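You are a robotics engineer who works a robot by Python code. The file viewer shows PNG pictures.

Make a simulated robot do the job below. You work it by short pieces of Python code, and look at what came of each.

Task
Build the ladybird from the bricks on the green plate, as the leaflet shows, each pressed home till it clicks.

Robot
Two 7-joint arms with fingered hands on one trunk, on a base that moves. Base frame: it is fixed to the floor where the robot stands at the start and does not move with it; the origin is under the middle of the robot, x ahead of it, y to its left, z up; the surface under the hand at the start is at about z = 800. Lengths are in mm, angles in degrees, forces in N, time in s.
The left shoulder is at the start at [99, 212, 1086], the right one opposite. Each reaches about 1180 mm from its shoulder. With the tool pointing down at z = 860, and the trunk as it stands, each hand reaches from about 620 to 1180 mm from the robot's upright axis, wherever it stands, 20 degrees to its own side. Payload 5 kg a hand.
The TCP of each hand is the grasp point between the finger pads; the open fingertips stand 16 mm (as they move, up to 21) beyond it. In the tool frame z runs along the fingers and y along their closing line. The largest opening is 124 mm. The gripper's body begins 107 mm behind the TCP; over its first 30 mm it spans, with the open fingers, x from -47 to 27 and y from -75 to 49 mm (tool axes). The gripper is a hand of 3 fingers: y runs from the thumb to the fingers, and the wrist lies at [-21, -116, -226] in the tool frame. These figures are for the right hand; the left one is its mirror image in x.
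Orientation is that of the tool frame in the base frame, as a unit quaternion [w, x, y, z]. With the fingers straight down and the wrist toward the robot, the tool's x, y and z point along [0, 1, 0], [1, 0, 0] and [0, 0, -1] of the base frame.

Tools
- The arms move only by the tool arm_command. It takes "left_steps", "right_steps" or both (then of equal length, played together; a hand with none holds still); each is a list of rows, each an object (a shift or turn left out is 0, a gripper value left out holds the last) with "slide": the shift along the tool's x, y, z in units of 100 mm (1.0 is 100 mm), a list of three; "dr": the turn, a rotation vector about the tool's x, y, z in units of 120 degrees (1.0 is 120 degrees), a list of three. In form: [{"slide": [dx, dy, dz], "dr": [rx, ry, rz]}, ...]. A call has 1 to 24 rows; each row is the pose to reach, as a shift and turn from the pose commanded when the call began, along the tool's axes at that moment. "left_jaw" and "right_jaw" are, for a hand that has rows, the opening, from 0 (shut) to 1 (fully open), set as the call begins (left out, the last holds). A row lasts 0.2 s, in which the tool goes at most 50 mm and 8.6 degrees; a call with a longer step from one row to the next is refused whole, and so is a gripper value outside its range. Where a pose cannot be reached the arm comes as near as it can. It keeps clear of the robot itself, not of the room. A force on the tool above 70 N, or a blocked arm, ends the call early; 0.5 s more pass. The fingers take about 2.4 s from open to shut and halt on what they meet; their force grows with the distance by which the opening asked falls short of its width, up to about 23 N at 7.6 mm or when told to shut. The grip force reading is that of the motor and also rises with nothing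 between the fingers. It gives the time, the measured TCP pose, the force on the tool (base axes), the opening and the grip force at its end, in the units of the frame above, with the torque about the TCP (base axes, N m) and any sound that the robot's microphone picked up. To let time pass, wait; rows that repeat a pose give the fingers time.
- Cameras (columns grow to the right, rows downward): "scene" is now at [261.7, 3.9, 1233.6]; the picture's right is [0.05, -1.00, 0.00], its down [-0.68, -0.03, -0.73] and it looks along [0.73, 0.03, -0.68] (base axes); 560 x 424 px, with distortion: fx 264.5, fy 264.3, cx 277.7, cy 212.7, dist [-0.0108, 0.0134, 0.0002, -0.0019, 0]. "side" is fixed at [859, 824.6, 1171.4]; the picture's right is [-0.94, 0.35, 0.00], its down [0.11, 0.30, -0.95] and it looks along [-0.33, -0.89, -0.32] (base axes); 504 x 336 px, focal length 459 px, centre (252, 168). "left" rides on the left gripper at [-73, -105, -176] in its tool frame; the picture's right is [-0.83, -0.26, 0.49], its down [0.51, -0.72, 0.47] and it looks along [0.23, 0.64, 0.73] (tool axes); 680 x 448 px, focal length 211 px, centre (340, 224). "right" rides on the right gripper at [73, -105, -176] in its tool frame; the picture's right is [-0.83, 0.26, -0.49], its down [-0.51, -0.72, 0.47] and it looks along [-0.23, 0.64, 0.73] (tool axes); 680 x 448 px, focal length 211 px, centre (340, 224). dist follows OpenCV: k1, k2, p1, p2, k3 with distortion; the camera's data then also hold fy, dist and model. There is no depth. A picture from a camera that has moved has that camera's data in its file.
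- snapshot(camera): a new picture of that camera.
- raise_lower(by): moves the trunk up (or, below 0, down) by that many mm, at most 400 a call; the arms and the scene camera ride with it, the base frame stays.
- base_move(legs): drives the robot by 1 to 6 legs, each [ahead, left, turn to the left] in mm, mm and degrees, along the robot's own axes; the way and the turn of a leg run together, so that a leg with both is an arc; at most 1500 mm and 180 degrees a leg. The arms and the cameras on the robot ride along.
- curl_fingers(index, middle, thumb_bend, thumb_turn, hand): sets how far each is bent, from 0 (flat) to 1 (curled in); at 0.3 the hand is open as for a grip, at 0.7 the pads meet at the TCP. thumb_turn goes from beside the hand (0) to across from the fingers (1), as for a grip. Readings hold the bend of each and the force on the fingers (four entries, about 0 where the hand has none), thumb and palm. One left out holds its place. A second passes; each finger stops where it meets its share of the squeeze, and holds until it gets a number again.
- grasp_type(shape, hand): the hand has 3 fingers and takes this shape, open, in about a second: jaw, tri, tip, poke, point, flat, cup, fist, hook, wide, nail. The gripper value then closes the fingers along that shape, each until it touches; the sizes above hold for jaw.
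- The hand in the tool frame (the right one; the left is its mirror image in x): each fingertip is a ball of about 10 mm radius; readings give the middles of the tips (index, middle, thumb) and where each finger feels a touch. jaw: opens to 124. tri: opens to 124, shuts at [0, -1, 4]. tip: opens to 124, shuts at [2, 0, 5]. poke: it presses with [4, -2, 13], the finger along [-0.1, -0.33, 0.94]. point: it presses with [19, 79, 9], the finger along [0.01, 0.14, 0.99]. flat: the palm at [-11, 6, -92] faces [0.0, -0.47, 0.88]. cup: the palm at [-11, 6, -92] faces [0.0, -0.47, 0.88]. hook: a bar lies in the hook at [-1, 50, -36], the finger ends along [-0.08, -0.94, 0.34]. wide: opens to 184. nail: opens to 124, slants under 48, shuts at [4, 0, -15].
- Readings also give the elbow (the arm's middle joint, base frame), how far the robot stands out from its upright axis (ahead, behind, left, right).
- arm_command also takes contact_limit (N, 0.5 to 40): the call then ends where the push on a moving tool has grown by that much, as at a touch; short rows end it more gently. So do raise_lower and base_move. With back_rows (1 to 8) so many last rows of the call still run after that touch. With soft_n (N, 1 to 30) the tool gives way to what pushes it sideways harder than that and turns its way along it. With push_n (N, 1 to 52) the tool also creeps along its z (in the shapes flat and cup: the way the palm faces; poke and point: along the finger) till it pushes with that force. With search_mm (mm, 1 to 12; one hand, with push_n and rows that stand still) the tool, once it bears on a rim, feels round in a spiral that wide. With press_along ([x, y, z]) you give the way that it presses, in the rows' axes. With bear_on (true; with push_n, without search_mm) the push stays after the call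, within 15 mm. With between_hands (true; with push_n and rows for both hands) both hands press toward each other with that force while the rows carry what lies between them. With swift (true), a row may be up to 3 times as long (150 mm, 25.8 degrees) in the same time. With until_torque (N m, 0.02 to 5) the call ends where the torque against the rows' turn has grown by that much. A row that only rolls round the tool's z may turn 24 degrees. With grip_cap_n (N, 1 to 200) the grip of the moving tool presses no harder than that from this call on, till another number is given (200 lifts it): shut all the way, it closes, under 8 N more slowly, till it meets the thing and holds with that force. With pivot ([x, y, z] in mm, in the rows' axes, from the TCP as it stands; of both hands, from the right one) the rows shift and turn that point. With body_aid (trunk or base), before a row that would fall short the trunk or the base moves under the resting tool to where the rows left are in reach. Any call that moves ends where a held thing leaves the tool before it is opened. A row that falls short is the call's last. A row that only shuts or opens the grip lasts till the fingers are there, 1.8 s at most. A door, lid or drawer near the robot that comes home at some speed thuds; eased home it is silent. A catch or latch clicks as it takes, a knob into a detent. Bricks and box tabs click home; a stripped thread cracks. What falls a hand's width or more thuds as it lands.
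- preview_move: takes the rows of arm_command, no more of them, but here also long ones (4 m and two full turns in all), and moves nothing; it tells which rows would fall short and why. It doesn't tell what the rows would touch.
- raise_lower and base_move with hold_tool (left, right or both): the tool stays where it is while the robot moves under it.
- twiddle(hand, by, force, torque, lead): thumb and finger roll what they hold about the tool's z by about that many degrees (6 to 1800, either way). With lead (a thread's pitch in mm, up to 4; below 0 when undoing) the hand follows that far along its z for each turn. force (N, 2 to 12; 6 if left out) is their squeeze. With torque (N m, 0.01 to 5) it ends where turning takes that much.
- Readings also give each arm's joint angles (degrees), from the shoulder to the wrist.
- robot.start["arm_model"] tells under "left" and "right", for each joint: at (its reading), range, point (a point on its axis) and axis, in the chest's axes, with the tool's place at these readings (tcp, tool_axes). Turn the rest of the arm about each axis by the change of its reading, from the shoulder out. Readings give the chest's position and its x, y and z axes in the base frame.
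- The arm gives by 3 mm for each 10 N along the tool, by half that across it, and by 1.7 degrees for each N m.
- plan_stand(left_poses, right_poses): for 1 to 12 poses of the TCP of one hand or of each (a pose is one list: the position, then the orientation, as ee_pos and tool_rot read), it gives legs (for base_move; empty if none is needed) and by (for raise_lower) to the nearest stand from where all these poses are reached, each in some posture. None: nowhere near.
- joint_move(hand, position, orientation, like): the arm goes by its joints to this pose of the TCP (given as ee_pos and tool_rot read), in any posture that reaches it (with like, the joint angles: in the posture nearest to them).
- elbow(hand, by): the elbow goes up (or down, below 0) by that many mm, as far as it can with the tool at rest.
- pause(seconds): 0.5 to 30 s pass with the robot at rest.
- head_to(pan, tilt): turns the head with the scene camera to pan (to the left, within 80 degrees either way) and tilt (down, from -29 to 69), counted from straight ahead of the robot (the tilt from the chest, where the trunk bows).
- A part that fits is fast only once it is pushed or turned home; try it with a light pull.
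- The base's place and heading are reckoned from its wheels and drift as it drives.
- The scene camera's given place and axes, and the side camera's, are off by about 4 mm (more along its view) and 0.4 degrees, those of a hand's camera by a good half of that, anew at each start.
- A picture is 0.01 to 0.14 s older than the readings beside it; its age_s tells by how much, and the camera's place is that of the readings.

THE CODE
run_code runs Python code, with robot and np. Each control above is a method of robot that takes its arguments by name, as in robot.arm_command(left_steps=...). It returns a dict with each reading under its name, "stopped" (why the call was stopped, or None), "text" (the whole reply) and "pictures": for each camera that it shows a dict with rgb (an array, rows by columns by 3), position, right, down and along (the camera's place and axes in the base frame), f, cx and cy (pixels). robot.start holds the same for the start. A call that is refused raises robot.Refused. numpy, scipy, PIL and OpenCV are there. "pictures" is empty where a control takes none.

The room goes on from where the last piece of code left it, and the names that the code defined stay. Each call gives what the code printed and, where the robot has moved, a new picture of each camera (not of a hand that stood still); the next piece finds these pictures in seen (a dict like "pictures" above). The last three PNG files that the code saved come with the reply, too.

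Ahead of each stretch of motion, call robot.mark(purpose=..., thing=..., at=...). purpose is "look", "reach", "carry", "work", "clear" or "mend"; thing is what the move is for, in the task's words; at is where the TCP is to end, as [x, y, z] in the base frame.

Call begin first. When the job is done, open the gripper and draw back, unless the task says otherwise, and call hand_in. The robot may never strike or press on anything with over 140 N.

Request:
begin()

```text
The code runs in /workdir/runs/start0.
t: 0.0
left_ee_pos: [817.7, 272.9, 1065.1]
left_tool_rot: [0.0, 0.707, 0.707, 0.0]
left_contact_force: [0.5, -0.8, -1.0]
left_moment: [0.01, -0.02, -0.03]
left_grip_width: 123.5
left_grasp_force: 0.1
left_shape: jaw
left_bend: [0.3, 0.3, 0.3, 0.97]
left_finger forces: [0.0, 0.1, 0.0, 0.1, 0.1, 0.1]
left_fingertips: [[-9.2, 70.9, 4.2], [16.1, 71.6, 4.8], [-0.2, -71.9, 1.2]]
left_joint angles: [99.8, 29.9, -18.6, 101.0, 38.7, -115.2, 23.9]
left_elbow: [491.3, 438.9, 931.1]
right_ee_pos: [645.9, -248.7, 1108.2]
right_tool_rot: [0.0, 0.707, 0.707, 0.0]
right_contact_force: [-0.6, 0.0, 0.1]
right_moment: [0.0, 0.04, -0.03]
right_grip_width: 123.9
right_grasp_force: 0.0
right_shape: jaw
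right_bend: [0.3, 0.3, 0.3, 0.97]
right_finger forces: [0.0, 0.0, 0.0, 0.0, 0.0, 0.0]
right_fingertips: [[8.9, 71.4, 3.5], [-15.6, 72.5, 4.7], [0.4, -72.5, 2.0]]
right_joint angles: [113.4, 53.4, -37.7, 123.3, -109.1, 111.3, -126.9]
right_elbow: [401.4, -583.6, 1048.8]
trunk travel left (down, up): [-275.0, 288.0]
robot x, y, heading: [1.0, 2.5, -0.1]
stands out: [912.0, 297.0, 531.0, 678.0]
chest position: [82.7, 0.1, 1098.0]
chest axes: [[0.8074, 0.0, -0.59], [0.0, 1.0, 0.0], [0.59, 0.0, 0.8074]]
head pan, tilt: [2.6, 42.8]
at 0 s; pictures: scene, right, left, side
```

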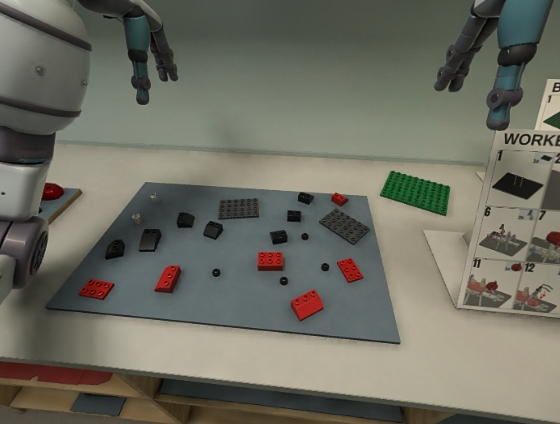

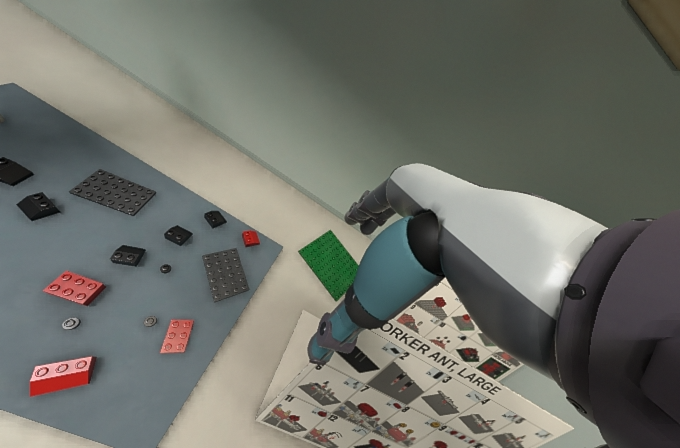

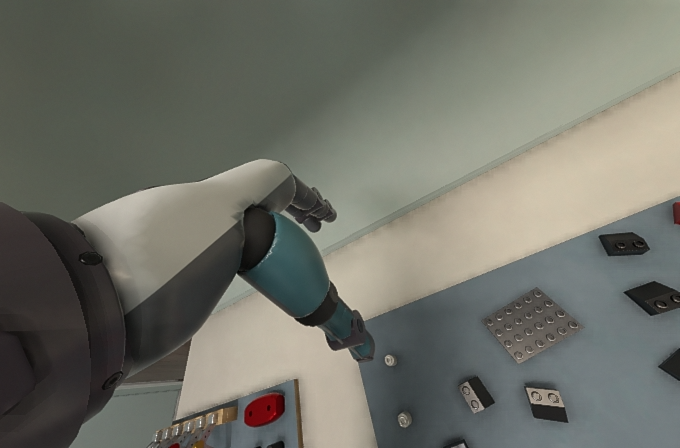

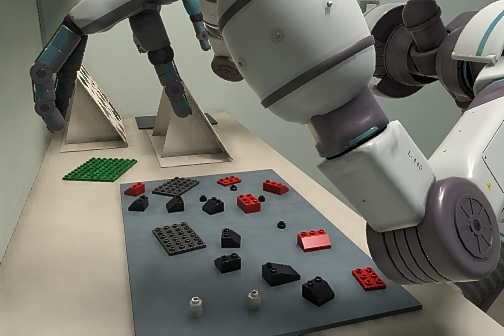

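```python
import os, json
from PIL import Image
print(os.getcwd(), os.listdir('.'))
print(robot.start.keys())
for k,v in robot.start['pictures'].items():
    print(k, {a:(b if a!='rgb' else b.shape) for a,b in v.items()})
print(robot.start['arm_model'])
print(robot.start['text'])
def save(p,name,scale=2,box=None):
    im=Image.fromarray(p['rgb'] if isinstance(p,dict) else p)
    if box: im=im.crop(box)
    im=im.resize((int(im.width*scale),int(im.height*scale)),Image.LANCZOS); im.save(name)
P=robot.start['pictures']
save(P['scene'],'a.png',3)
save(P['right'],'b.png',4,(240,220,640,448))
save(P['side'],'c.png',3)
```

```text
/workdir/runs/start0 ['now.json', '.link', '.new', '.mark', '.shown', 'printed.txt', 'pics']
dict_keys(['stopped', 'text', 't', 'left_ee_pos', 'left_tool_rot', 'left_contact_force', 'left_moment', 'left_grip_width', 'left_grasp_force', 'left_shape', 'left_bend', 'left_finger forces', 'left_fingertips', 'left_joint angles', 'left_elbow', 'right_ee_pos', 'right_tool_rot', 'right_contact_force', 'right_moment', 'right_grip_width', 'right_grasp_force', 'right_shape', 'right_bend', 'right_finger forces', 'right_fingertips', 'right_joint angles', 'right_elbow', 'trunk travel left (down, up)', 'robot x, y, heading', 'stands out', 'chest position', 'chest axes', 'head pan, tilt', 'pictures', 'arm_model'])
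scene {'position': array([ 261.7,    3.9, 1233.6]), 'right': array([ 0.0459, -0.9989,  0.    ]), 'down': array([-0.6791, -0.0312, -0.7334]), 'along': array([ 0.7326,  0.0337, -0.6798]), 'f': 264.5, 'cx': 277.7, 'cy': 212.7, 'fy': 264.3, 'dist': array([-0.0108,  0.0134,  0.0002, -0.0019,  0.    ]), 'model': 'radial', 'age_s': 0.045, 'rgb': (424, 560, 3)}
right {'position': array([ 540.8, -177.2, 1283.3]), 'right': array([ 0.2627, -0.8291,  0.4935]), 'down': array([-0.7208, -0.5086, -0.4708]), 'along': array([ 0.6414, -0.2321, -0.7313]), 'f': 211.1, 'cx': 340.0, 'cy': 224.0, 'age_s': 0.043, 'rgb': (448, 680, 3)}
left {'position': array([ 711.9,  200.4, 1240.6]), 'right': array([-0.2628, -0.83  , -0.4919]), 'down': array([-0.7219,  0.5074, -0.4706]), 'along': array([ 0.6402,  0.2315, -0.7325]), 'f': 211.1, 'cx': 340.0, 'cy': 224.0, 'age_s': 0.046, 'rgb': (448, 680, 3)}
side {'position': array([ 859. ,  824.6, 1171.4]), 'right': array([-0.9376,  0.3478,  0.    ]), 'down': array([ 0.1103,  0.2972, -0.9484]), 'along': array([-0.3299, -0.8892, -0.317 ]), 'f': 459.2, 'cx': 252.0, 'cy': 168.0, 'age_s': 0.086, 'rgb': (336, 504, 3)}
{'left': {'at': [99.78, 29.92, -18.61, 100.99, 38.67, -115.16, 23.9], 'range': [[-66.0, 170.0], [-23.0, 147.0], [-147.0, 147.0], [2.0, 144.0], [-164.0, 164.0], [-115.0, 115.0], [-172.0, 172.0]], 'point': [[20.0, 127.9, 0.0], [20.0, 211.7, 0.0], [142.6, 283.3, 21.1], [428.5, 440.4, 105.0], [434.9, 404.3, 246.1], [384.8, 294.2, 520.9], [437.5, 294.2, 505.0]], 'axis': [[0.0, -1.0, 0.0], [-0.1699, 0.0, 0.9855], [-0.8541, -0.4988, -0.1473], [0.5201, -0.8214, -0.2341], [0.1669, 0.3666, -0.9153], [-0.1174, -0.9143, -0.3876], [-0.957, 0.0, 0.29]], 'slides': [False, False, False, False, False, False, False], 'tcp': [611.3, 272.9, 407.1], 'tool_axes': [[-0.0001,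 1.0, -0.0002], [0.8075, 0.0002, 0.5898], [0.5898, -0.0001, -0.8075]]}, 'right': {'at': [113.39, 53.45, -37.68, 123.28, -109.12, 111.31, -126.91], 'range': [[-66.0, 170.0], [-23.0, 147.0], [-147.0, 147.0], [2.0, 144.0], [-164.0, 164.0], [-115.0, 115.0], [-172.0, 172.0]], 'point': [[20.0, -128.0, 0.0], [20.0, -211.7, 0.0], [98.4, -327.0, 33.9], [286.4, -583.0, 146.2], [279.2, -494.6, 262.0], [223.4, -270.9, 454.3], [276.0, -270.9, 438.4]], 'axis': [[0.0, -1.0, 0.0], [0.397, 0.0, -0.9178], [0.5466, -0.8033, 0.2364], [-0.8262, -0.4714, 0.3085], [-0.1859, 0.7451, 0.6405], [-0.2318, 0.6002, -0.7655], [0.9571, 0.0002, -0.2896]], 'slides': [False, False, False, False, False, False, False], 'tcp': [449.9, -249.5, 340.5], 'tool_axes': [[-0.0003, 1.0, -0.0003], [0.8073, 0.0004, 0.5901], [0.5901, -0.0001, -0.8073]]}}
t: 0.0
left_ee_pos: [817.7, 272.9, 1065.1]
left_tool_rot: [0.0, 0.707, 0.707, 0.0]
left_contact_force: [0.5, -0.8, -1.0]
left_moment: [0.01, -0.02, -0.03]
left_grip_width: 123.5
left_grasp_force: 0.1
left_shape: jaw
left_bend: [0.3, 0.3, 0.3, 0.97]
left_finger forces: [0.0, 0.1, 0.0, 0.1, 0.1, 0.1]
left_fingertips: [[-9.2, 70.9, 4.2], [16.1, 71.6, 4.8], [-0.2, -71.9, 1.2]]
left_joint angles: [99.8, 29.9, -18.6, 101.0, 38.7, -115.2, 23.9]
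left_elbow: [491.3, 438.9, 931.1]
right_ee_pos: [645.9, -248.7, 1108.2]
right_tool_rot: [0.0, 0.707, 0.707, 0.0]
right_contact_force: [-0.6, 0.0, 0.1]
right_moment: [0.0, 0.04, -0.03]
right_grip_width: 123.9
right_grasp_force: 0.0
right_shape: jaw
right_bend: [0.3, 0.3, 0.3, 0.97]
right_finger forces: [0.0, 0.0, 0.0, 0.0, 0.0, 0.0]
right_fingertips: [[8.9, 71.4, 3.5], [-15.6, 72.5, 4.7], [0.4, -72.5, 2.0]]
right_joint angles: [113.4, 53.4, -37.7, 123.3, -109.1, 111.3, -126.9]
right_elbow: [401.4, -583.6, 1048.8]
trunk travel left (down, up): [-275.0, 288.0]
robot x, y, heading: [1.0, 2.5, -0.1]
stands out: [912.0, 297.0, 531.0, 678.0]
chest position: [82.7, 0.1, 1098.0]
chest axes: [[0.8074, 0.0, -0.59], [0.0, 1.0, 0.0], [0.59, 0.0, 0.8074]]
head pan, tilt: [2.6, 42.8]
at 0 s; pictures: a.png, b.png, c.png
```

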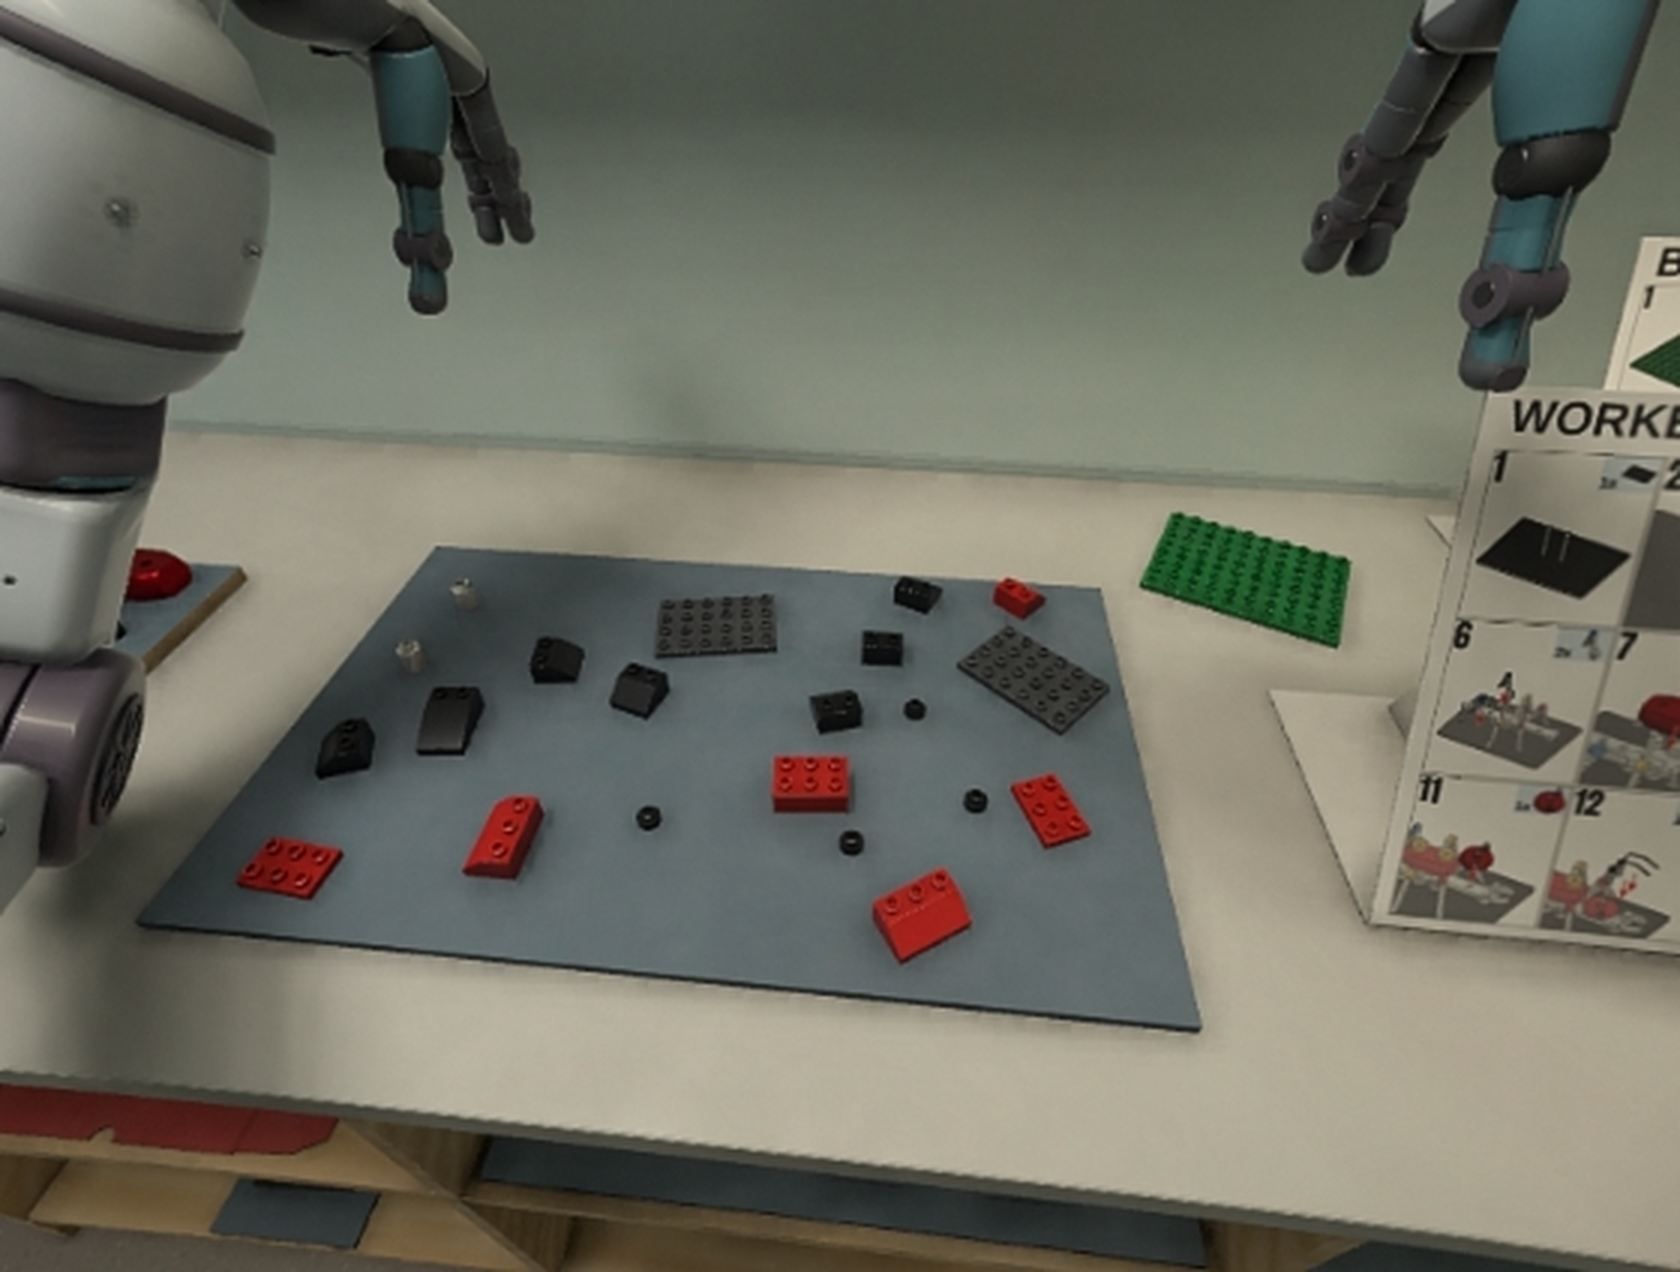

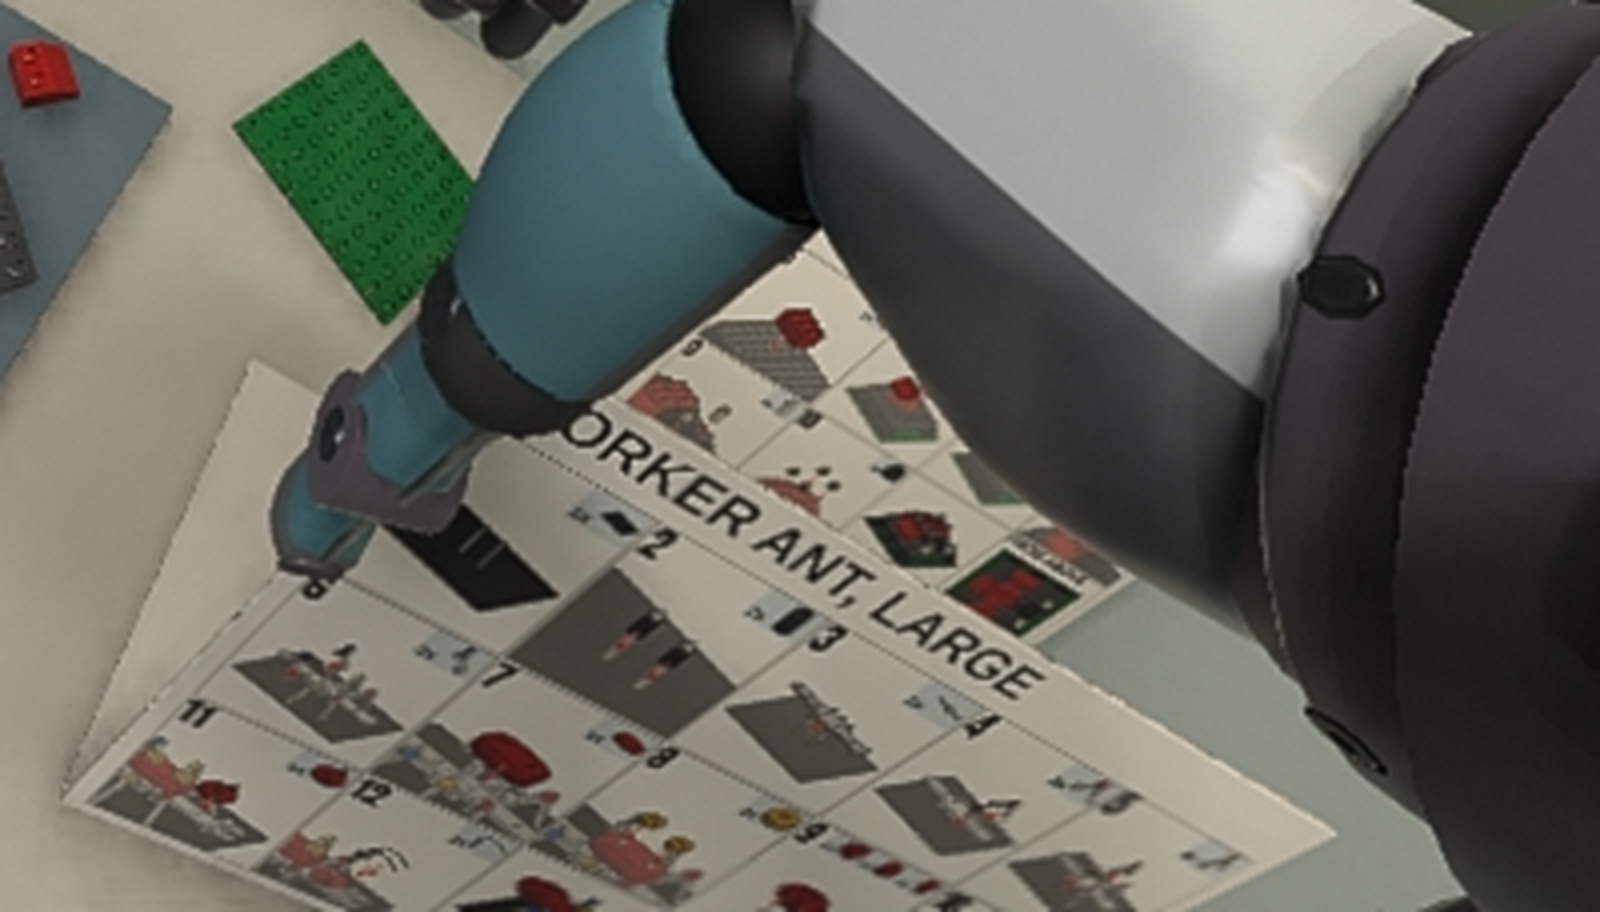

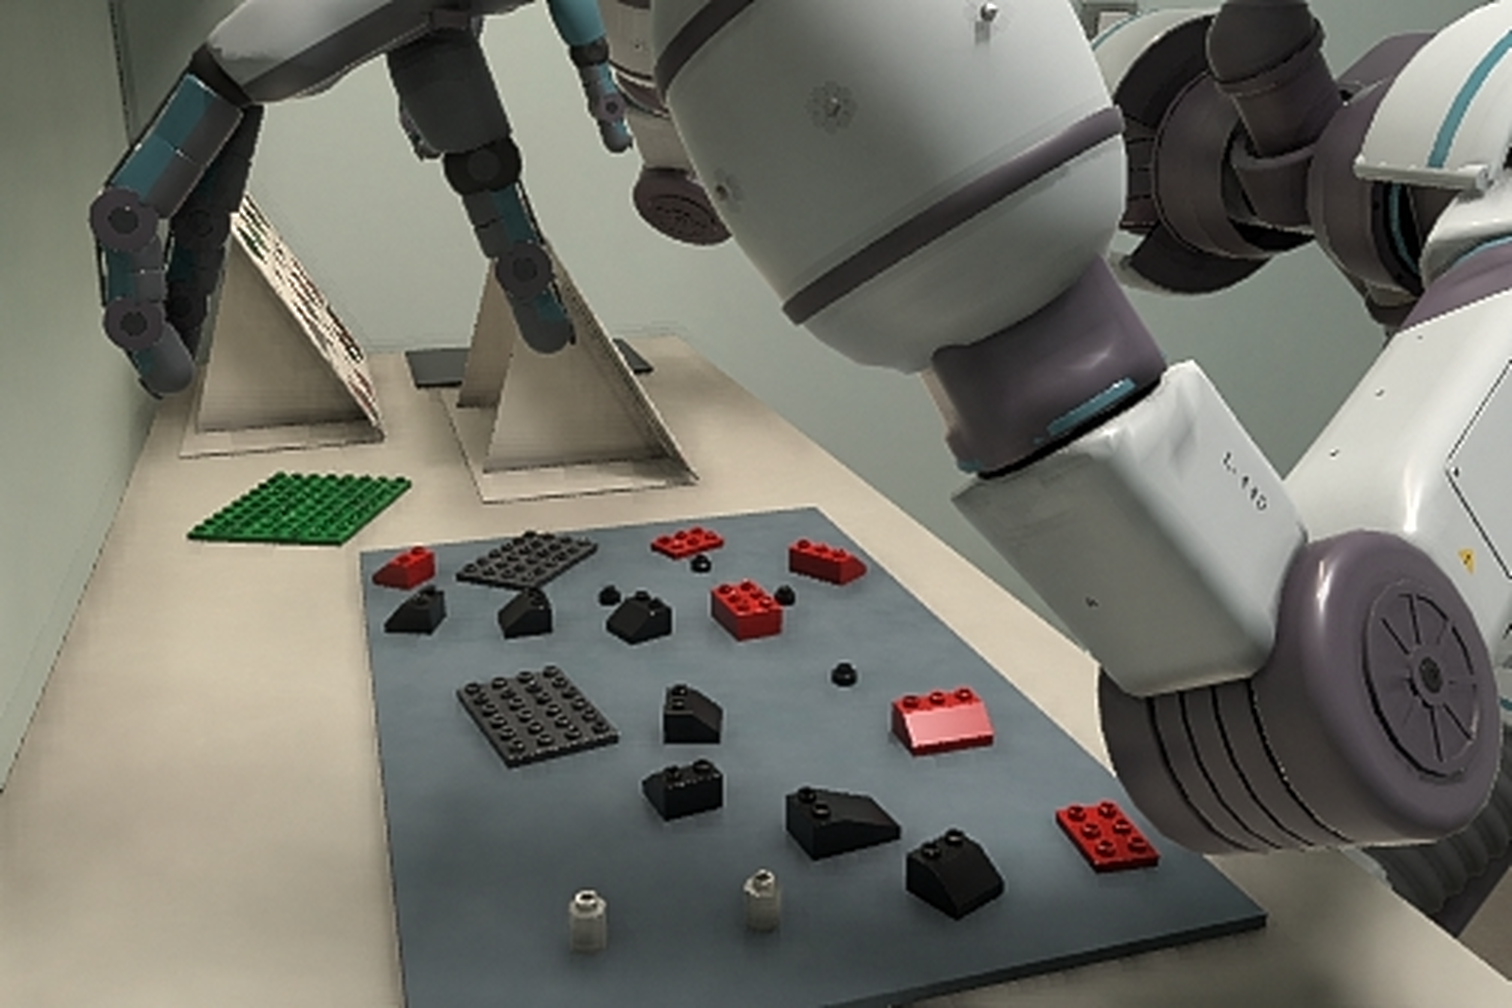

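```python
import cv2
from scipy.spatial.transform import Rotation as Rot
np.set_printoptions(precision=2,suppress=True,linewidth=160)
def KD(p):
    K=np.array([[p['f'],0,p['cx']],[0,p.get('fy',p['f']),p['cy']],[0,0,1.]])
    D=np.array(p.get('dist',np.zeros(5)),float)
    return K,D
def camR(p):
    R=np.array([p['right'],p['down'],p['along']],float)
    u,s,vt=np.linalg.svd(R); return u@vt
def ray(p,u,v):
    K,D=KD(p)
    n=cv2.undistortPoints(np.array([[[u,v]]],float),K,D)[0,0]
    d=camR(p).T@np.array([n[0],n[1],1.]); return d/np.linalg.norm(d)
def onz(p,u,v,z):
    d=ray(p,u,v); o=np.array(p['position'],float); return o+d*(z-o[2])/d[2]
def proj(p,X):
    X=np.atleast_2d(np.array(X,float)); K,D=KD(p)
    c=(X-np.array(p['position']))@camR(p).T
    uv,_=cv2.projectPoints(c,np.zeros(3),np.zeros(3),K,D); return uv[:,0,:]
def tri(obs):
    A=np.zeros((3,3)); b=np.zeros(3)
    for p,u,v in obs:
        d=ray(p,u,v); M=np.eye(3)-np.outer(d,d); A+=M; b+=M@np.array(p['position'])
    X=np.linalg.solve(A,b)
    return X,[proj(p,X)[0]-[u,v] for p,u,v in obs]
P0=robot.start['pictures']
S,Rr,L,Sd=P0['scene'],P0['right'],P0['left'],P0['side']
print('mat far right',tri([(S,1100/3,589/3),(Rr,240+172/4,220+106/4),(Sd,361/3,552/3)]))
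print('mat near right',tri([(S,1200/3,1026/3),(Sd,816/3,508/3)]))
print('mat near left',tri([(S,139/3,920/3),(Sd,1265/3,917/3)]))
print('green',[onz(S,u/3,v/3,805) for u,v in [(1172,514),(1350,560),(1339,641),(1141,584)]])
print('green side',[onz(Sd,u/3,v/3,805) for u,v in [(188,536),(340,541),(411,482),(275,474)]])
print('ant leaflet', onz(S,1375/3,925/3,800), onz(Sd,697/3,484/3,800),onz(Sd,481/3,502/3,800))
print('ladybird stand', onz(Sd,383/3,440/3,800),onz(Sd,180/3,458/3,800))
print('ant top',tri([(S,1490/3,388/3),(Sd,545/3,240/3)]))
print('lb top',tri([(S,1643/3,237/3),(Sd,246/3,195/3)]))
print('wall', onz(S,200/3,432/3,800),onz(S,1400/3,492/3,800), 'edge',onz(S,10/3,1072/3,800),onz(S,1600/3,1255/3,800))
robot.mark(purpose='look',thing='leaflet',at=[645.9,-248.7,1108.2])
r=robot.head_to(pan=-42,tilt=28)
print(r['text'])
```

```text
mat far right (array([ 799.86, -205.9 ,  802.13]), [array([ 1.81, -0.08]), array([-1.59, -0.61]), array([-0.47,  0.33])])
mat near right (array([ 434.19, -179.38,  804.52]), [array([-0.32,  0.67]), array([-0.39, -0.25])])
mat near left (array([467.48, 413.18, 803.66]), [array([-1.37,  0.69]), array([-1.49, -0.02])])
green [array([ 913.76, -292.07,  805.  ]), array([ 847.57, -432.24,  805.  ]), array([ 738.76, -377.34,  805.  ]), array([ 804.24, -236.55,  805.  ])]
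green side [array([ 923.04, -283.91,  805.  ]), array([ 812.15, -230.55,  805.  ]), array([ 741.46, -366.23,  805.  ]), array([ 852.92, -432.96,  805.  ])]
ant leaflet [ 498.85 -300.3   800.  ] [ 502.19 -288.01  800.  ] [ 690.88 -303.94  800.  ]
ladybird stand [ 748.58 -532.31  800.  ] [ 935.09 -535.05  800.  ]
ant top (array([ 633.79, -294.25, 1041.21]), [array([-8.42, 14.95]), array([-3.28, -8.72])])
lb top (array([ 852.29, -506.81, 1056.54]), [array([-4.56,  7.47]), array([-1.58, -4.99])])
wall [1034.57  744.49  800.  ] [ 972.25 -537.04  800.  ] edge [390.4  421.84 800.  ] [ 350.3  -326.58  800.  ]
t: 1.5
left_ee_pos: [817.7, 272.9, 1065.1]
left_tool_rot: [0.0, 0.707, 0.707, 0.0]
left_contact_force: [0.1, 0.2, 0.1]
left_moment: [0.0, 0.0, 0.02]
left_grip_width: 123.5
left_grasp_force: 0.1
left_shape: jaw
left_bend: [0.3, 0.3, 0.3, 0.97]
left_finger forces: [0.0, 0.0, 0.0, 0.0, 0.1, 0.1]
left_fingertips: [[-9.2, 70.9, 4.2], [16.1, 71.6, 4.8], [-0.2, -71.9, 1.2]]
left_joint angles: [99.8, 29.9, -18.6, 101.0, 38.7, -115.2, 23.9]
left_elbow: [491.3, 438.9, 931.1]
right_ee_pos: [645.9, -248.7, 1108.2]
right_tool_rot: [0.0, 0.707, 0.707, 0.0]
right_contact_force: [0.4, 0.8, -0.3]
right_moment: [-0.04, 0.01, 0.02]
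right_grip_width: 123.9
right_grasp_force: 0.1
right_shape: jaw
right_bend: [0.3, 0.3, 0.3, 0.97]
right_finger forces: [0.0, 0.2, 0.0, 0.0, 0.0, 0.0]
right_fingertips: [[8.9, 71.4, 3.5], [-15.6, 72.5, 4.7], [0.4, -72.5, 2.0]]
right_joint angles: [113.4, 53.4, -37.7, 123.3, -109.1, 111.3, -126.9]
right_elbow: [401.4, -583.6, 1048.8]
trunk travel left (down, up): [-275.0, 288.0]
robot x, y, heading: [1.0, 2.5, -0.1]
stands out: [912.0, 297.0, 531.0, 678.0]
chest position: [82.7, 0.1, 1098.0]
chest axes: [[0.8074, 0.0, -0.59], [0.0, 1.0, 0.0], [0.59, 0.0, 0.8074]]
head pan, tilt: [-42.1, 28.0]
at 2 s; pictures: scene, side
```

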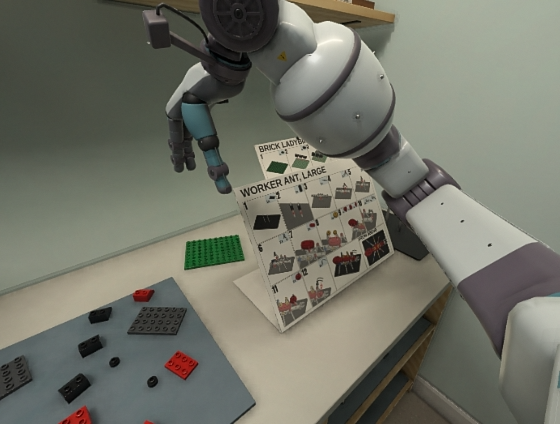

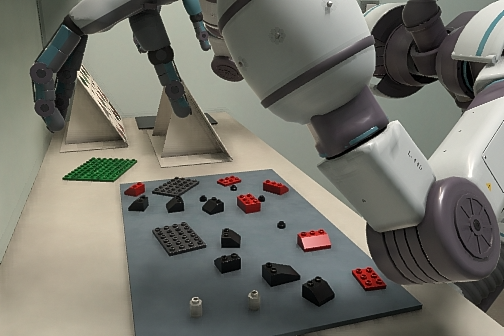

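```python
S1=seen['scene']
print({a:(b if a!='rgb' else b.shape) for a,b in S1.items()})
save(S1,'a.png',6,(200,120,460,340))
save(S1,'b.png',4,(60,0,440,140))
save(Sd,'c.png',6,(30,30,260,200))
```

```text
{'position': array([ 246.4,  -61.8, 1256.5]), 'right': array([-0.67, -0.74,  0.  ]), 'down': array([-0.35,  0.31, -0.88]), 'along': array([ 0.66, -0.59, -0.47]), 'f': 264.5, 'cx': 277.7, 'cy': 212.7, 'fy': 264.3, 'dist': array([-0.01,  0.01,  0.  , -0.  ,  0.  ]), 'model': 'radial', 'age_s': 0.031, 'rgb': (424, 560, 3)}
at 2 s; pictures: a.png, b.png, c.png
```

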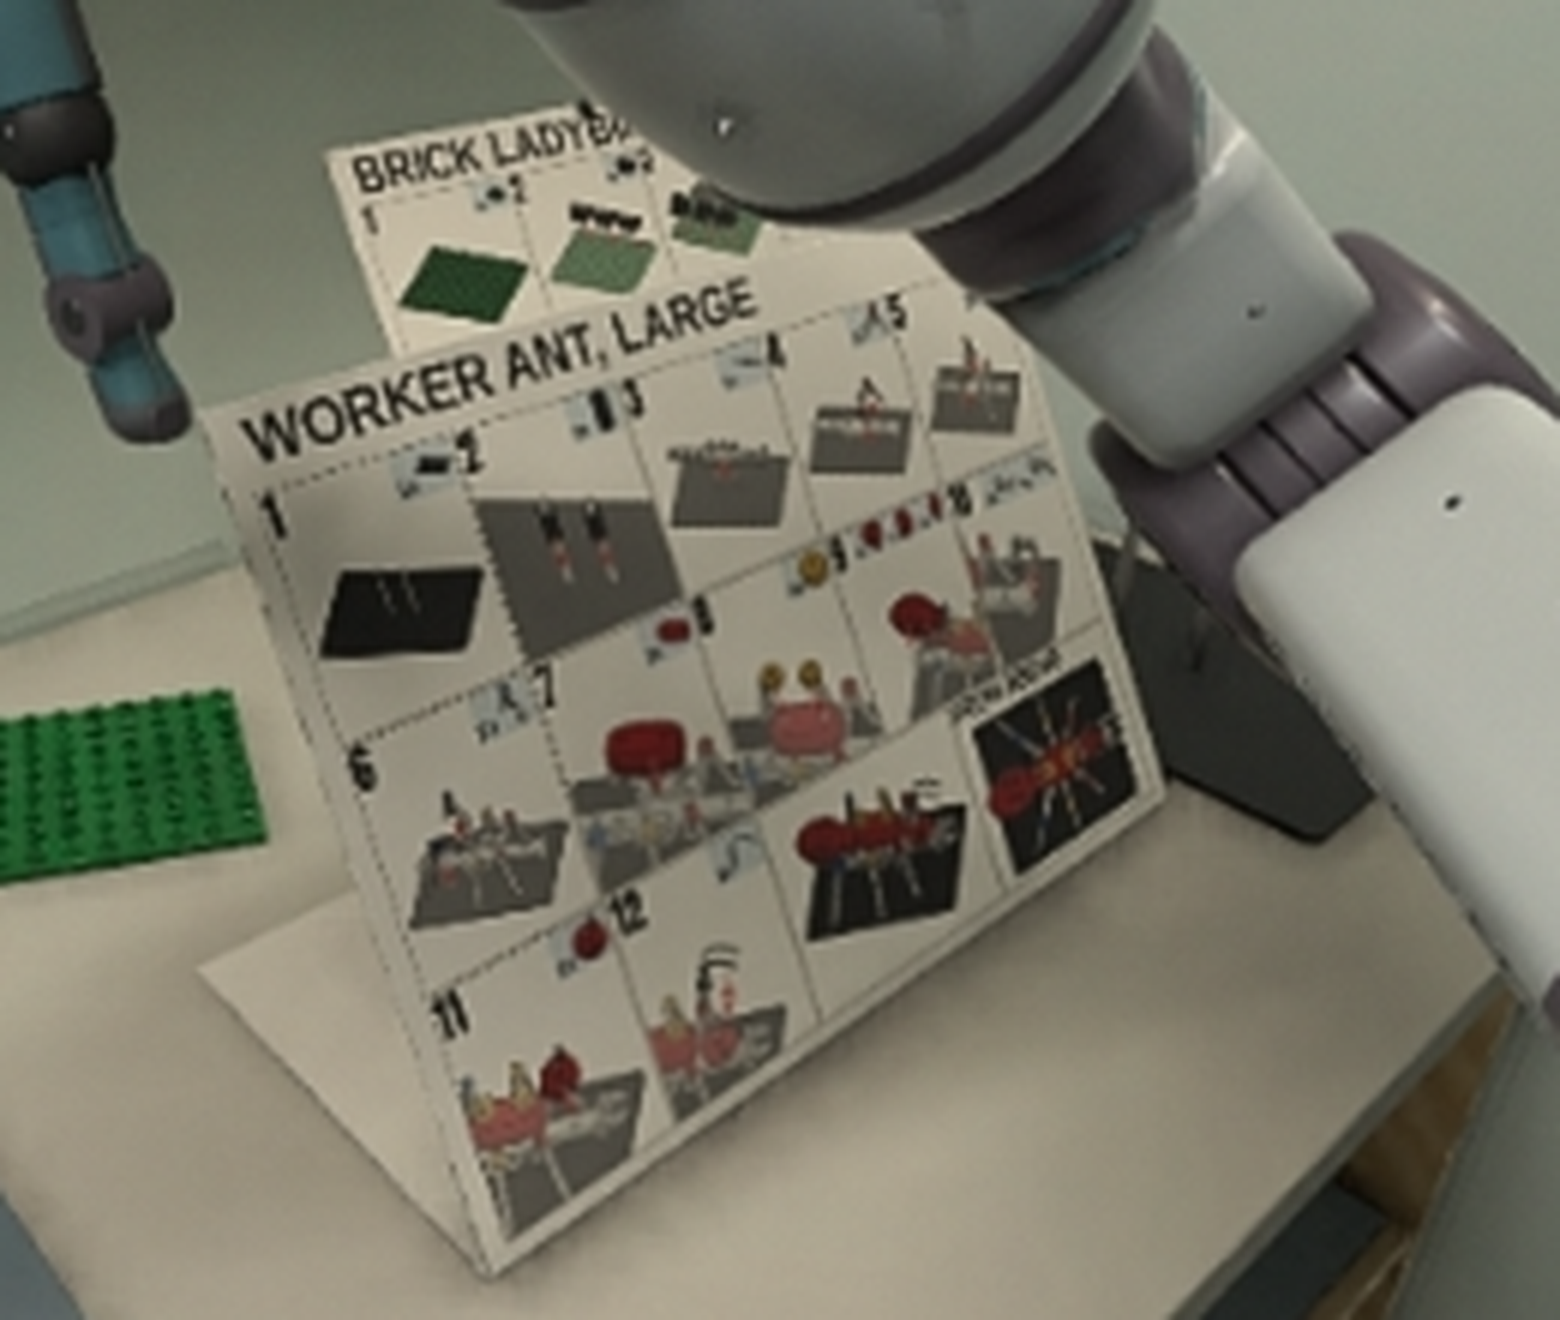

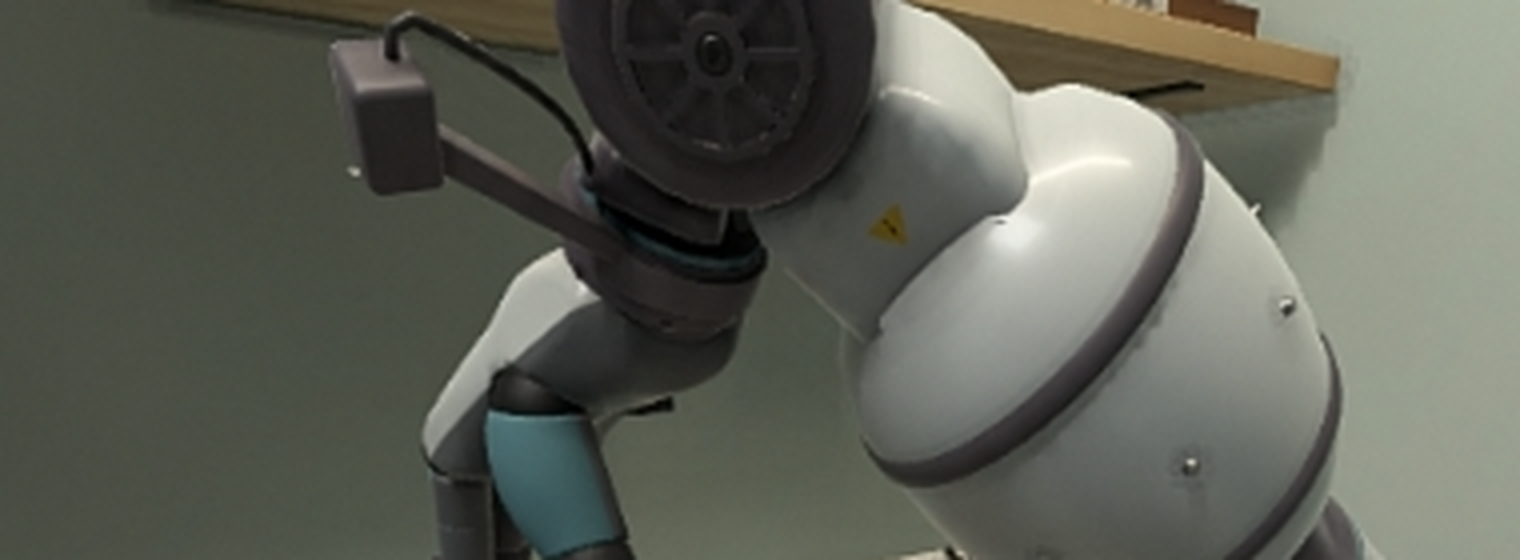

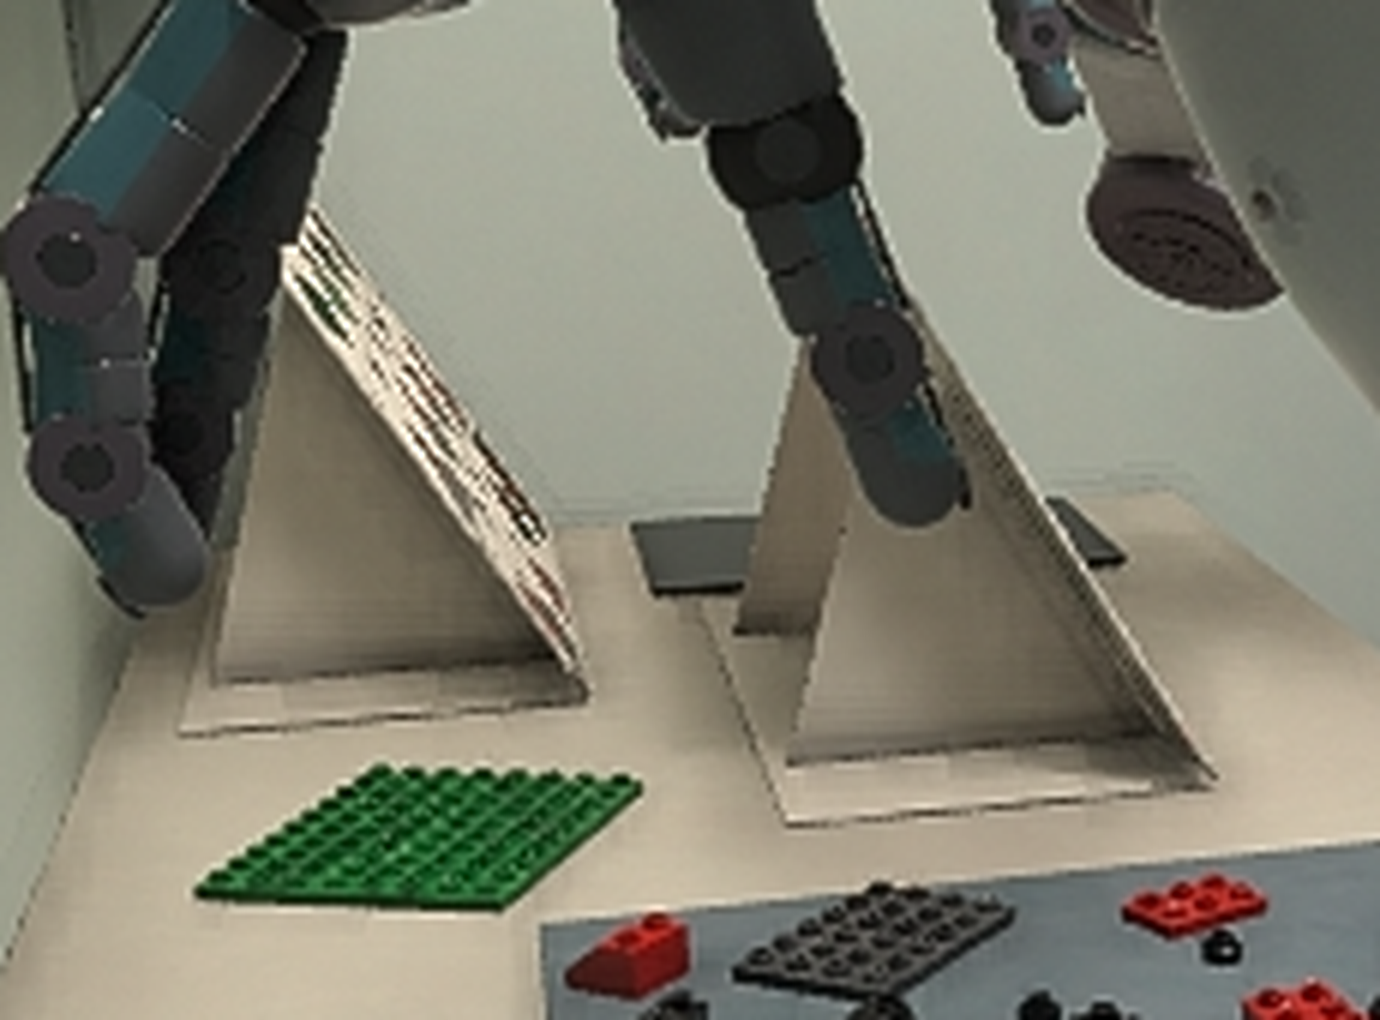

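```python
def a6(u,v): return (200+u/6-0.5,120+v/6-0.5)
def c6(u,v): return (30+u/6-0.5,30+v/6-0.5)
def r4(u,v): return (240+u/4-0.5,220+v/4-0.5)
def s3(u,v): return (u/3-.5,v/3-.5)
print('lb TL',tri([(S1,*a6(324,151)),(S,*s3(1643,237)),(Sd,*c6(283,248))]))
print('ant TL',tri([(S1,*a6(197,412)),(S,*s3(1490,388))]))
print('ant BL',tri([(S1,*a6(492,1275)),(S,*s3(1375,925)),(Sd,*c6(1215,780)),(Rr,*r4(62,797))]))
print('ant BR',onz(S1,*a6(1165,800),801))
print('ant TR', [onz(Rr,*r4(1335,833),z) for z in (1000,1020,1040)])
print('lb BR',onz(Rr,*r4(1035,650),802))
print('lb BL',onz(Sd,*c6(590,695),802))
# wall
def onwall(p,u,v,x0=1000):
    d=ray(p,u,v); o=np.array(p['position']); 
    n=np.array([1,-0.047,0]); return o+d*(x0-o@n)/(d@n)
print('shelf/wall edge',onwall(S1,60+170/4,5/4),onwall(S1,60+550/4,55/4),onwall(S1,60+1170/4,110/4), onwall(Rr,624,3),onwall(Rr,679,68))
for z in (1450,1500,1550): print(z,onz(S1,60+1335/4,90/4,z),onz(S1,60+920/4,10/4,z))
```

```text
lb TL (array([ 870.71, -526.09, 1053.45]), [array([-0.81,  5.49]), array([-1.48,  6.69]), array([ -3.49, -10.06])])
ant TL (array([ 682.3 , -330.32, 1044.71]), [array([0.26, 0.5 ]), array([ 0.04, -0.74])])
ant BL (array([ 498.67, -302.72,  801.58]), [array([1.08, 1.1 ]), array([2.4 , 0.22]), array([-0.12, -0.41]), array([-1.21, -3.53])])
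ant BR [ 478.15 -718.2   801.  ]
ant TR [array([ 645.15, -902.31, 1000.  ]), array([ 637.78, -851.12, 1020.  ]), array([ 630.42, -799.93, 1040.  ])]
lb BR [  742.29 -1009.58   802.  ]
lb BL [ 747.16 -539.76  802.  ]
shelf/wall edge [ 988.09 -253.32 1382.3 ] [ 978.54 -456.63 1384.19] [  949.42 -1076.25  1406.19] [ 982.01 -382.75 1390.63] [ 976.43 -501.39 1394.99]
1450 [  951.83 -1384.44  1450.  ] [ 991.49 -787.47 1450.  ]
1500 [ 1134.11 -1726.2   1500.  ] [1184.02 -974.98 1500.  ]
1550 [ 1316.39 -2067.97  1550.  ] [ 1376.55 -1162.49  1550.  ]
at 2 s; pictures: none, as the robot has not moved
```

```python
AM=robot.start['arm_model']
st=dict(robot.start); st.update(r)
def q2R(q): return Rot.from_quat([q[1],q[2],q[3],q[0]]).as_matrix()
def R2q(R):
    x,y,z,w=Rot.from_matrix(R).as_quat(); return [float(w),float(x),float(y),float(z)]
def rv(v): return Rot.from_rotvec(v).as_matrix()
def fk(hand,q,state=None):
    state=state or st
    m=AM[hand]; Rc=np.array(state['chest axes']).T; pc=np.array(state['chest position'])
    R=np.eye(3); t=np.zeros(3); pts=[]; axs=[]
    for i in range(7):
        a=np.array(m['axis'][i]); a=a/np.linalg.norm(a); p=np.array(m['point'][i])
        pts.append(R@p+t); axs.append(R@a)
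        Ri=rv(a*np.radians(q[i]-m['at'][i]))
        t=R@(p-Ri@p)+t; R=R@Ri
    tcp=R@np.array(m['tcp'])+t; Rt=R@np.array(m['tool_axes']).T
    return Rc@tcp+pc, Rc@Rt, (np.array(pts)@Rc.T+pc), np.array(axs)@Rc.T
for h in ('left','right'):
    p,R,pts,ax=fk(h,st[h+'_joint angles']); print(p,'\n',R,'\n',pts)
def ik(hand,p,R,q0,state=None,it=60):
    q=np.array(q0,float); lo,hi=np.array(AM[hand]['range']).T
    for _ in range(it):
        pc,Rc_,pts,ax=fk(hand,q,state)
        e=np.r_[p-pc,300*Rot.from_matrix(R@Rc_.T).as_rotvec()]
        if np.linalg.norm(e)<0.3: break
        J=np.vstack([np.cross(ax,pc-pts).T,300*ax.T])
        free=np.ones(7,bool)
        for k in range(3):
            Jf=J*free
            dq=Jf.T@np.linalg.solve(Jf@Jf.T+100*np.eye(6),e)
            dq=np.degrees(dq); m_=np.abs(dq).max()
            if m_>12: dq*=12/m_
            bad=((q+dq<lo)&(dq<0)|(q+dq>hi)&(dq>0))&free
            if not bad.any(): break
            free&=~bad
        q=np.clip(q+dq,lo,hi)
    return q,np.linalg.norm(e)
# hand mask for right camera
mask=np.zeros((448,680),np.uint8)
cv2.fillPoly(mask,[np.array([(306,365),(318,325),(345,290),(352,260),(375,232),(345,222),(350,205),(395,168),(415,163),(480,187),(560,205),(610,228),(680,215),(680,448),(610,448),(575,405),(555,350),(500,335),(465,315),(440,278),(385,325),(355,348),(330,352),(320,365)])],255)
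mask[:3]=255;mask[-3:]=255;mask[:,:3]=255;mask[:,-3:]=255
mask[270:,300:]=255
sd=cv2.distanceTransform(255-mask,cv2.DIST_L2,5)-cv2.distanceTransform(mask,cv2.DIST_L2,5)
Rt0=q2R(st['right_tool_rot'])
CAMR=camR(Rr)@Rt0; CAMP=Rt0.T@(Rr['position']-np.array(st['right_ee_pos']))
print(CAMR,CAMP)
# leaflet plane from three views
print('lb 9 label', onz(Rr,*r4(690,348),880),onz(Rr,*r4(690,348),890),onz(Rr,*r4(690,348),900))
print('lb right edge', onz(Rr,*r4(1130,578),880),onz(Rr,*r4(1130,578),890))
print('lb TL', [onz(S1,*a6(324,151),z) for z in (1030,1040,1050)], [onz(S,*s3(1643,237),z) for z in (1030,1040,1050)])
print('lb TL',tri([(S1,*a6(324,151)),(S,*s3(1643,237))]))
print('lb TR side', ray(Sd,*c6(315,208)), Sd['position']+ray(Sd,*c6(315,208))*1750)
```

```text
[ 816.25  272.76 1066.26] 
 [[ 0.  1. -0.]
 [ 1. -0. -0.]
 [-0. -0. -1.]] 
 [[  98.85  128.   1086.2 ]
 [  98.85  211.8  1086.2 ]
 [ 210.33  283.36 1030.93]
 [ 490.75  440.36  930.07]
 [ 579.09  404.26 1040.27]
 [ 700.58  294.18 1291.8 ]
 [ 733.74  294.15 1247.87]]
[ 646.75 -248.75 1107.39] 
 [[-0.  1.  0.]
 [ 1.  0.  0.]
 [ 0.  0. -1.]] 
 [[  98.85 -127.9  1086.2 ]
 [  98.85 -211.6  1086.2 ]
 [ 182.25 -326.83 1067.31]
 [ 400.53 -582.63 1047.04]
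 [ 462.93 -494.14 1144.77]
 [ 531.06 -270.33 1332.92]
 [ 564.15 -270.28 1289.04]]
[[-0.83  0.26 -0.49]
 [-0.51 -0.72  0.47]
 [-0.23  0.64  0.73]] [  71.5 -105.1 -175.1]
lb 9 label [ 783.37 -562.51  880.  ] [ 777.35 -552.96  890.  ] [ 771.34 -543.4   900.  ]
lb right edge [  795.16 -1015.22   880.  ] [ 788.86 -994.44  890.  ]
lb TL [array([1000.56, -627.29, 1030.  ]), array([ 967.27, -602.33, 1040.  ]), array([ 933.97, -577.36, 1050.  ])] [array([1001.89, -633.12, 1030.  ]), array([ 965.54, -601.84, 1040.  ]), array([ 929.18, -570.55, 1050.  ])]
lb TL (array([ 961.27, -597.99, 1041.49]), [array([0.04, 0.09]), array([ 0.02, -0.15])])
lb TR side [-0.01 -1.   -0.09] [ 846.61 -917.59 1006.77]
at 2 s; pictures: none, as the robot has not moved
```

```python
def plane(p,a,b):
    n=np.cross(ray(p,*a),ray(p,*b)); n/=np.linalg.norm(n); return n,n@p['position']
def line_at(pl1,pl2,z):
    return np.linalg.solve(np.array([pl1[0],pl2[0],[0,0,1]]),[pl1[1],pl2[1],z])
a=plane(Sd,c6(590,695),c6(283,248)); b=plane(S1,a6(324,151),a6(398,357))
print('lb left edge',[line_at(a,b,z) for z in (802,900,1040)])
a=plane(Sd,c6(315,208),c6(545,520)); b=plane(Rr,r4(1130,578),r4(1035,650))
print('lb right edge',[line_at(a,b,z) for z in (802,900,1040)])
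a=plane(Sd,c6(1215,780),c6(965,430)); b=plane(S1,a6(197,412),a6(492,1275))
print('ant left edge',[line_at(a,b,z) for z in (802,900,1040)])
a=plane(Rr,r4(560,385),r4(1335,833)); b=plane(S1,a6(197,412),a6(930,232))
print('ant top edge',[np.linalg.solve(np.array([a[0],b[0],[0,1,0]]),[a[1],b[1],y]) for y in (-320,-750)])
print(onz(Rr,*r4(1335,833),1044))
```

```text
lb left edge [array([ 747.8 , -550.34,  802.  ]), array([ 799.36, -546.96,  900.  ]), array([ 873.  , -542.13, 1040.  ])]
lb right edge [array([ 730.44, -990.11,  802.  ]), array([ 787.29, -981.45,  900.  ]), array([ 868.51, -969.08, 1040.  ])]
ant left edge [array([ 499.53, -301.55,  802.  ]), array([ 562.63, -307.82,  900.  ]), array([ 652.78, -316.77, 1040.  ])]
ant top edge [array([ 638.48, -320.  , 1066.2 ]), array([ 629.31, -750.  , 1046.79])]
[ 628.94 -789.69 1044.  ]
at 2 s; pictures: none, as the robot has not moved
```

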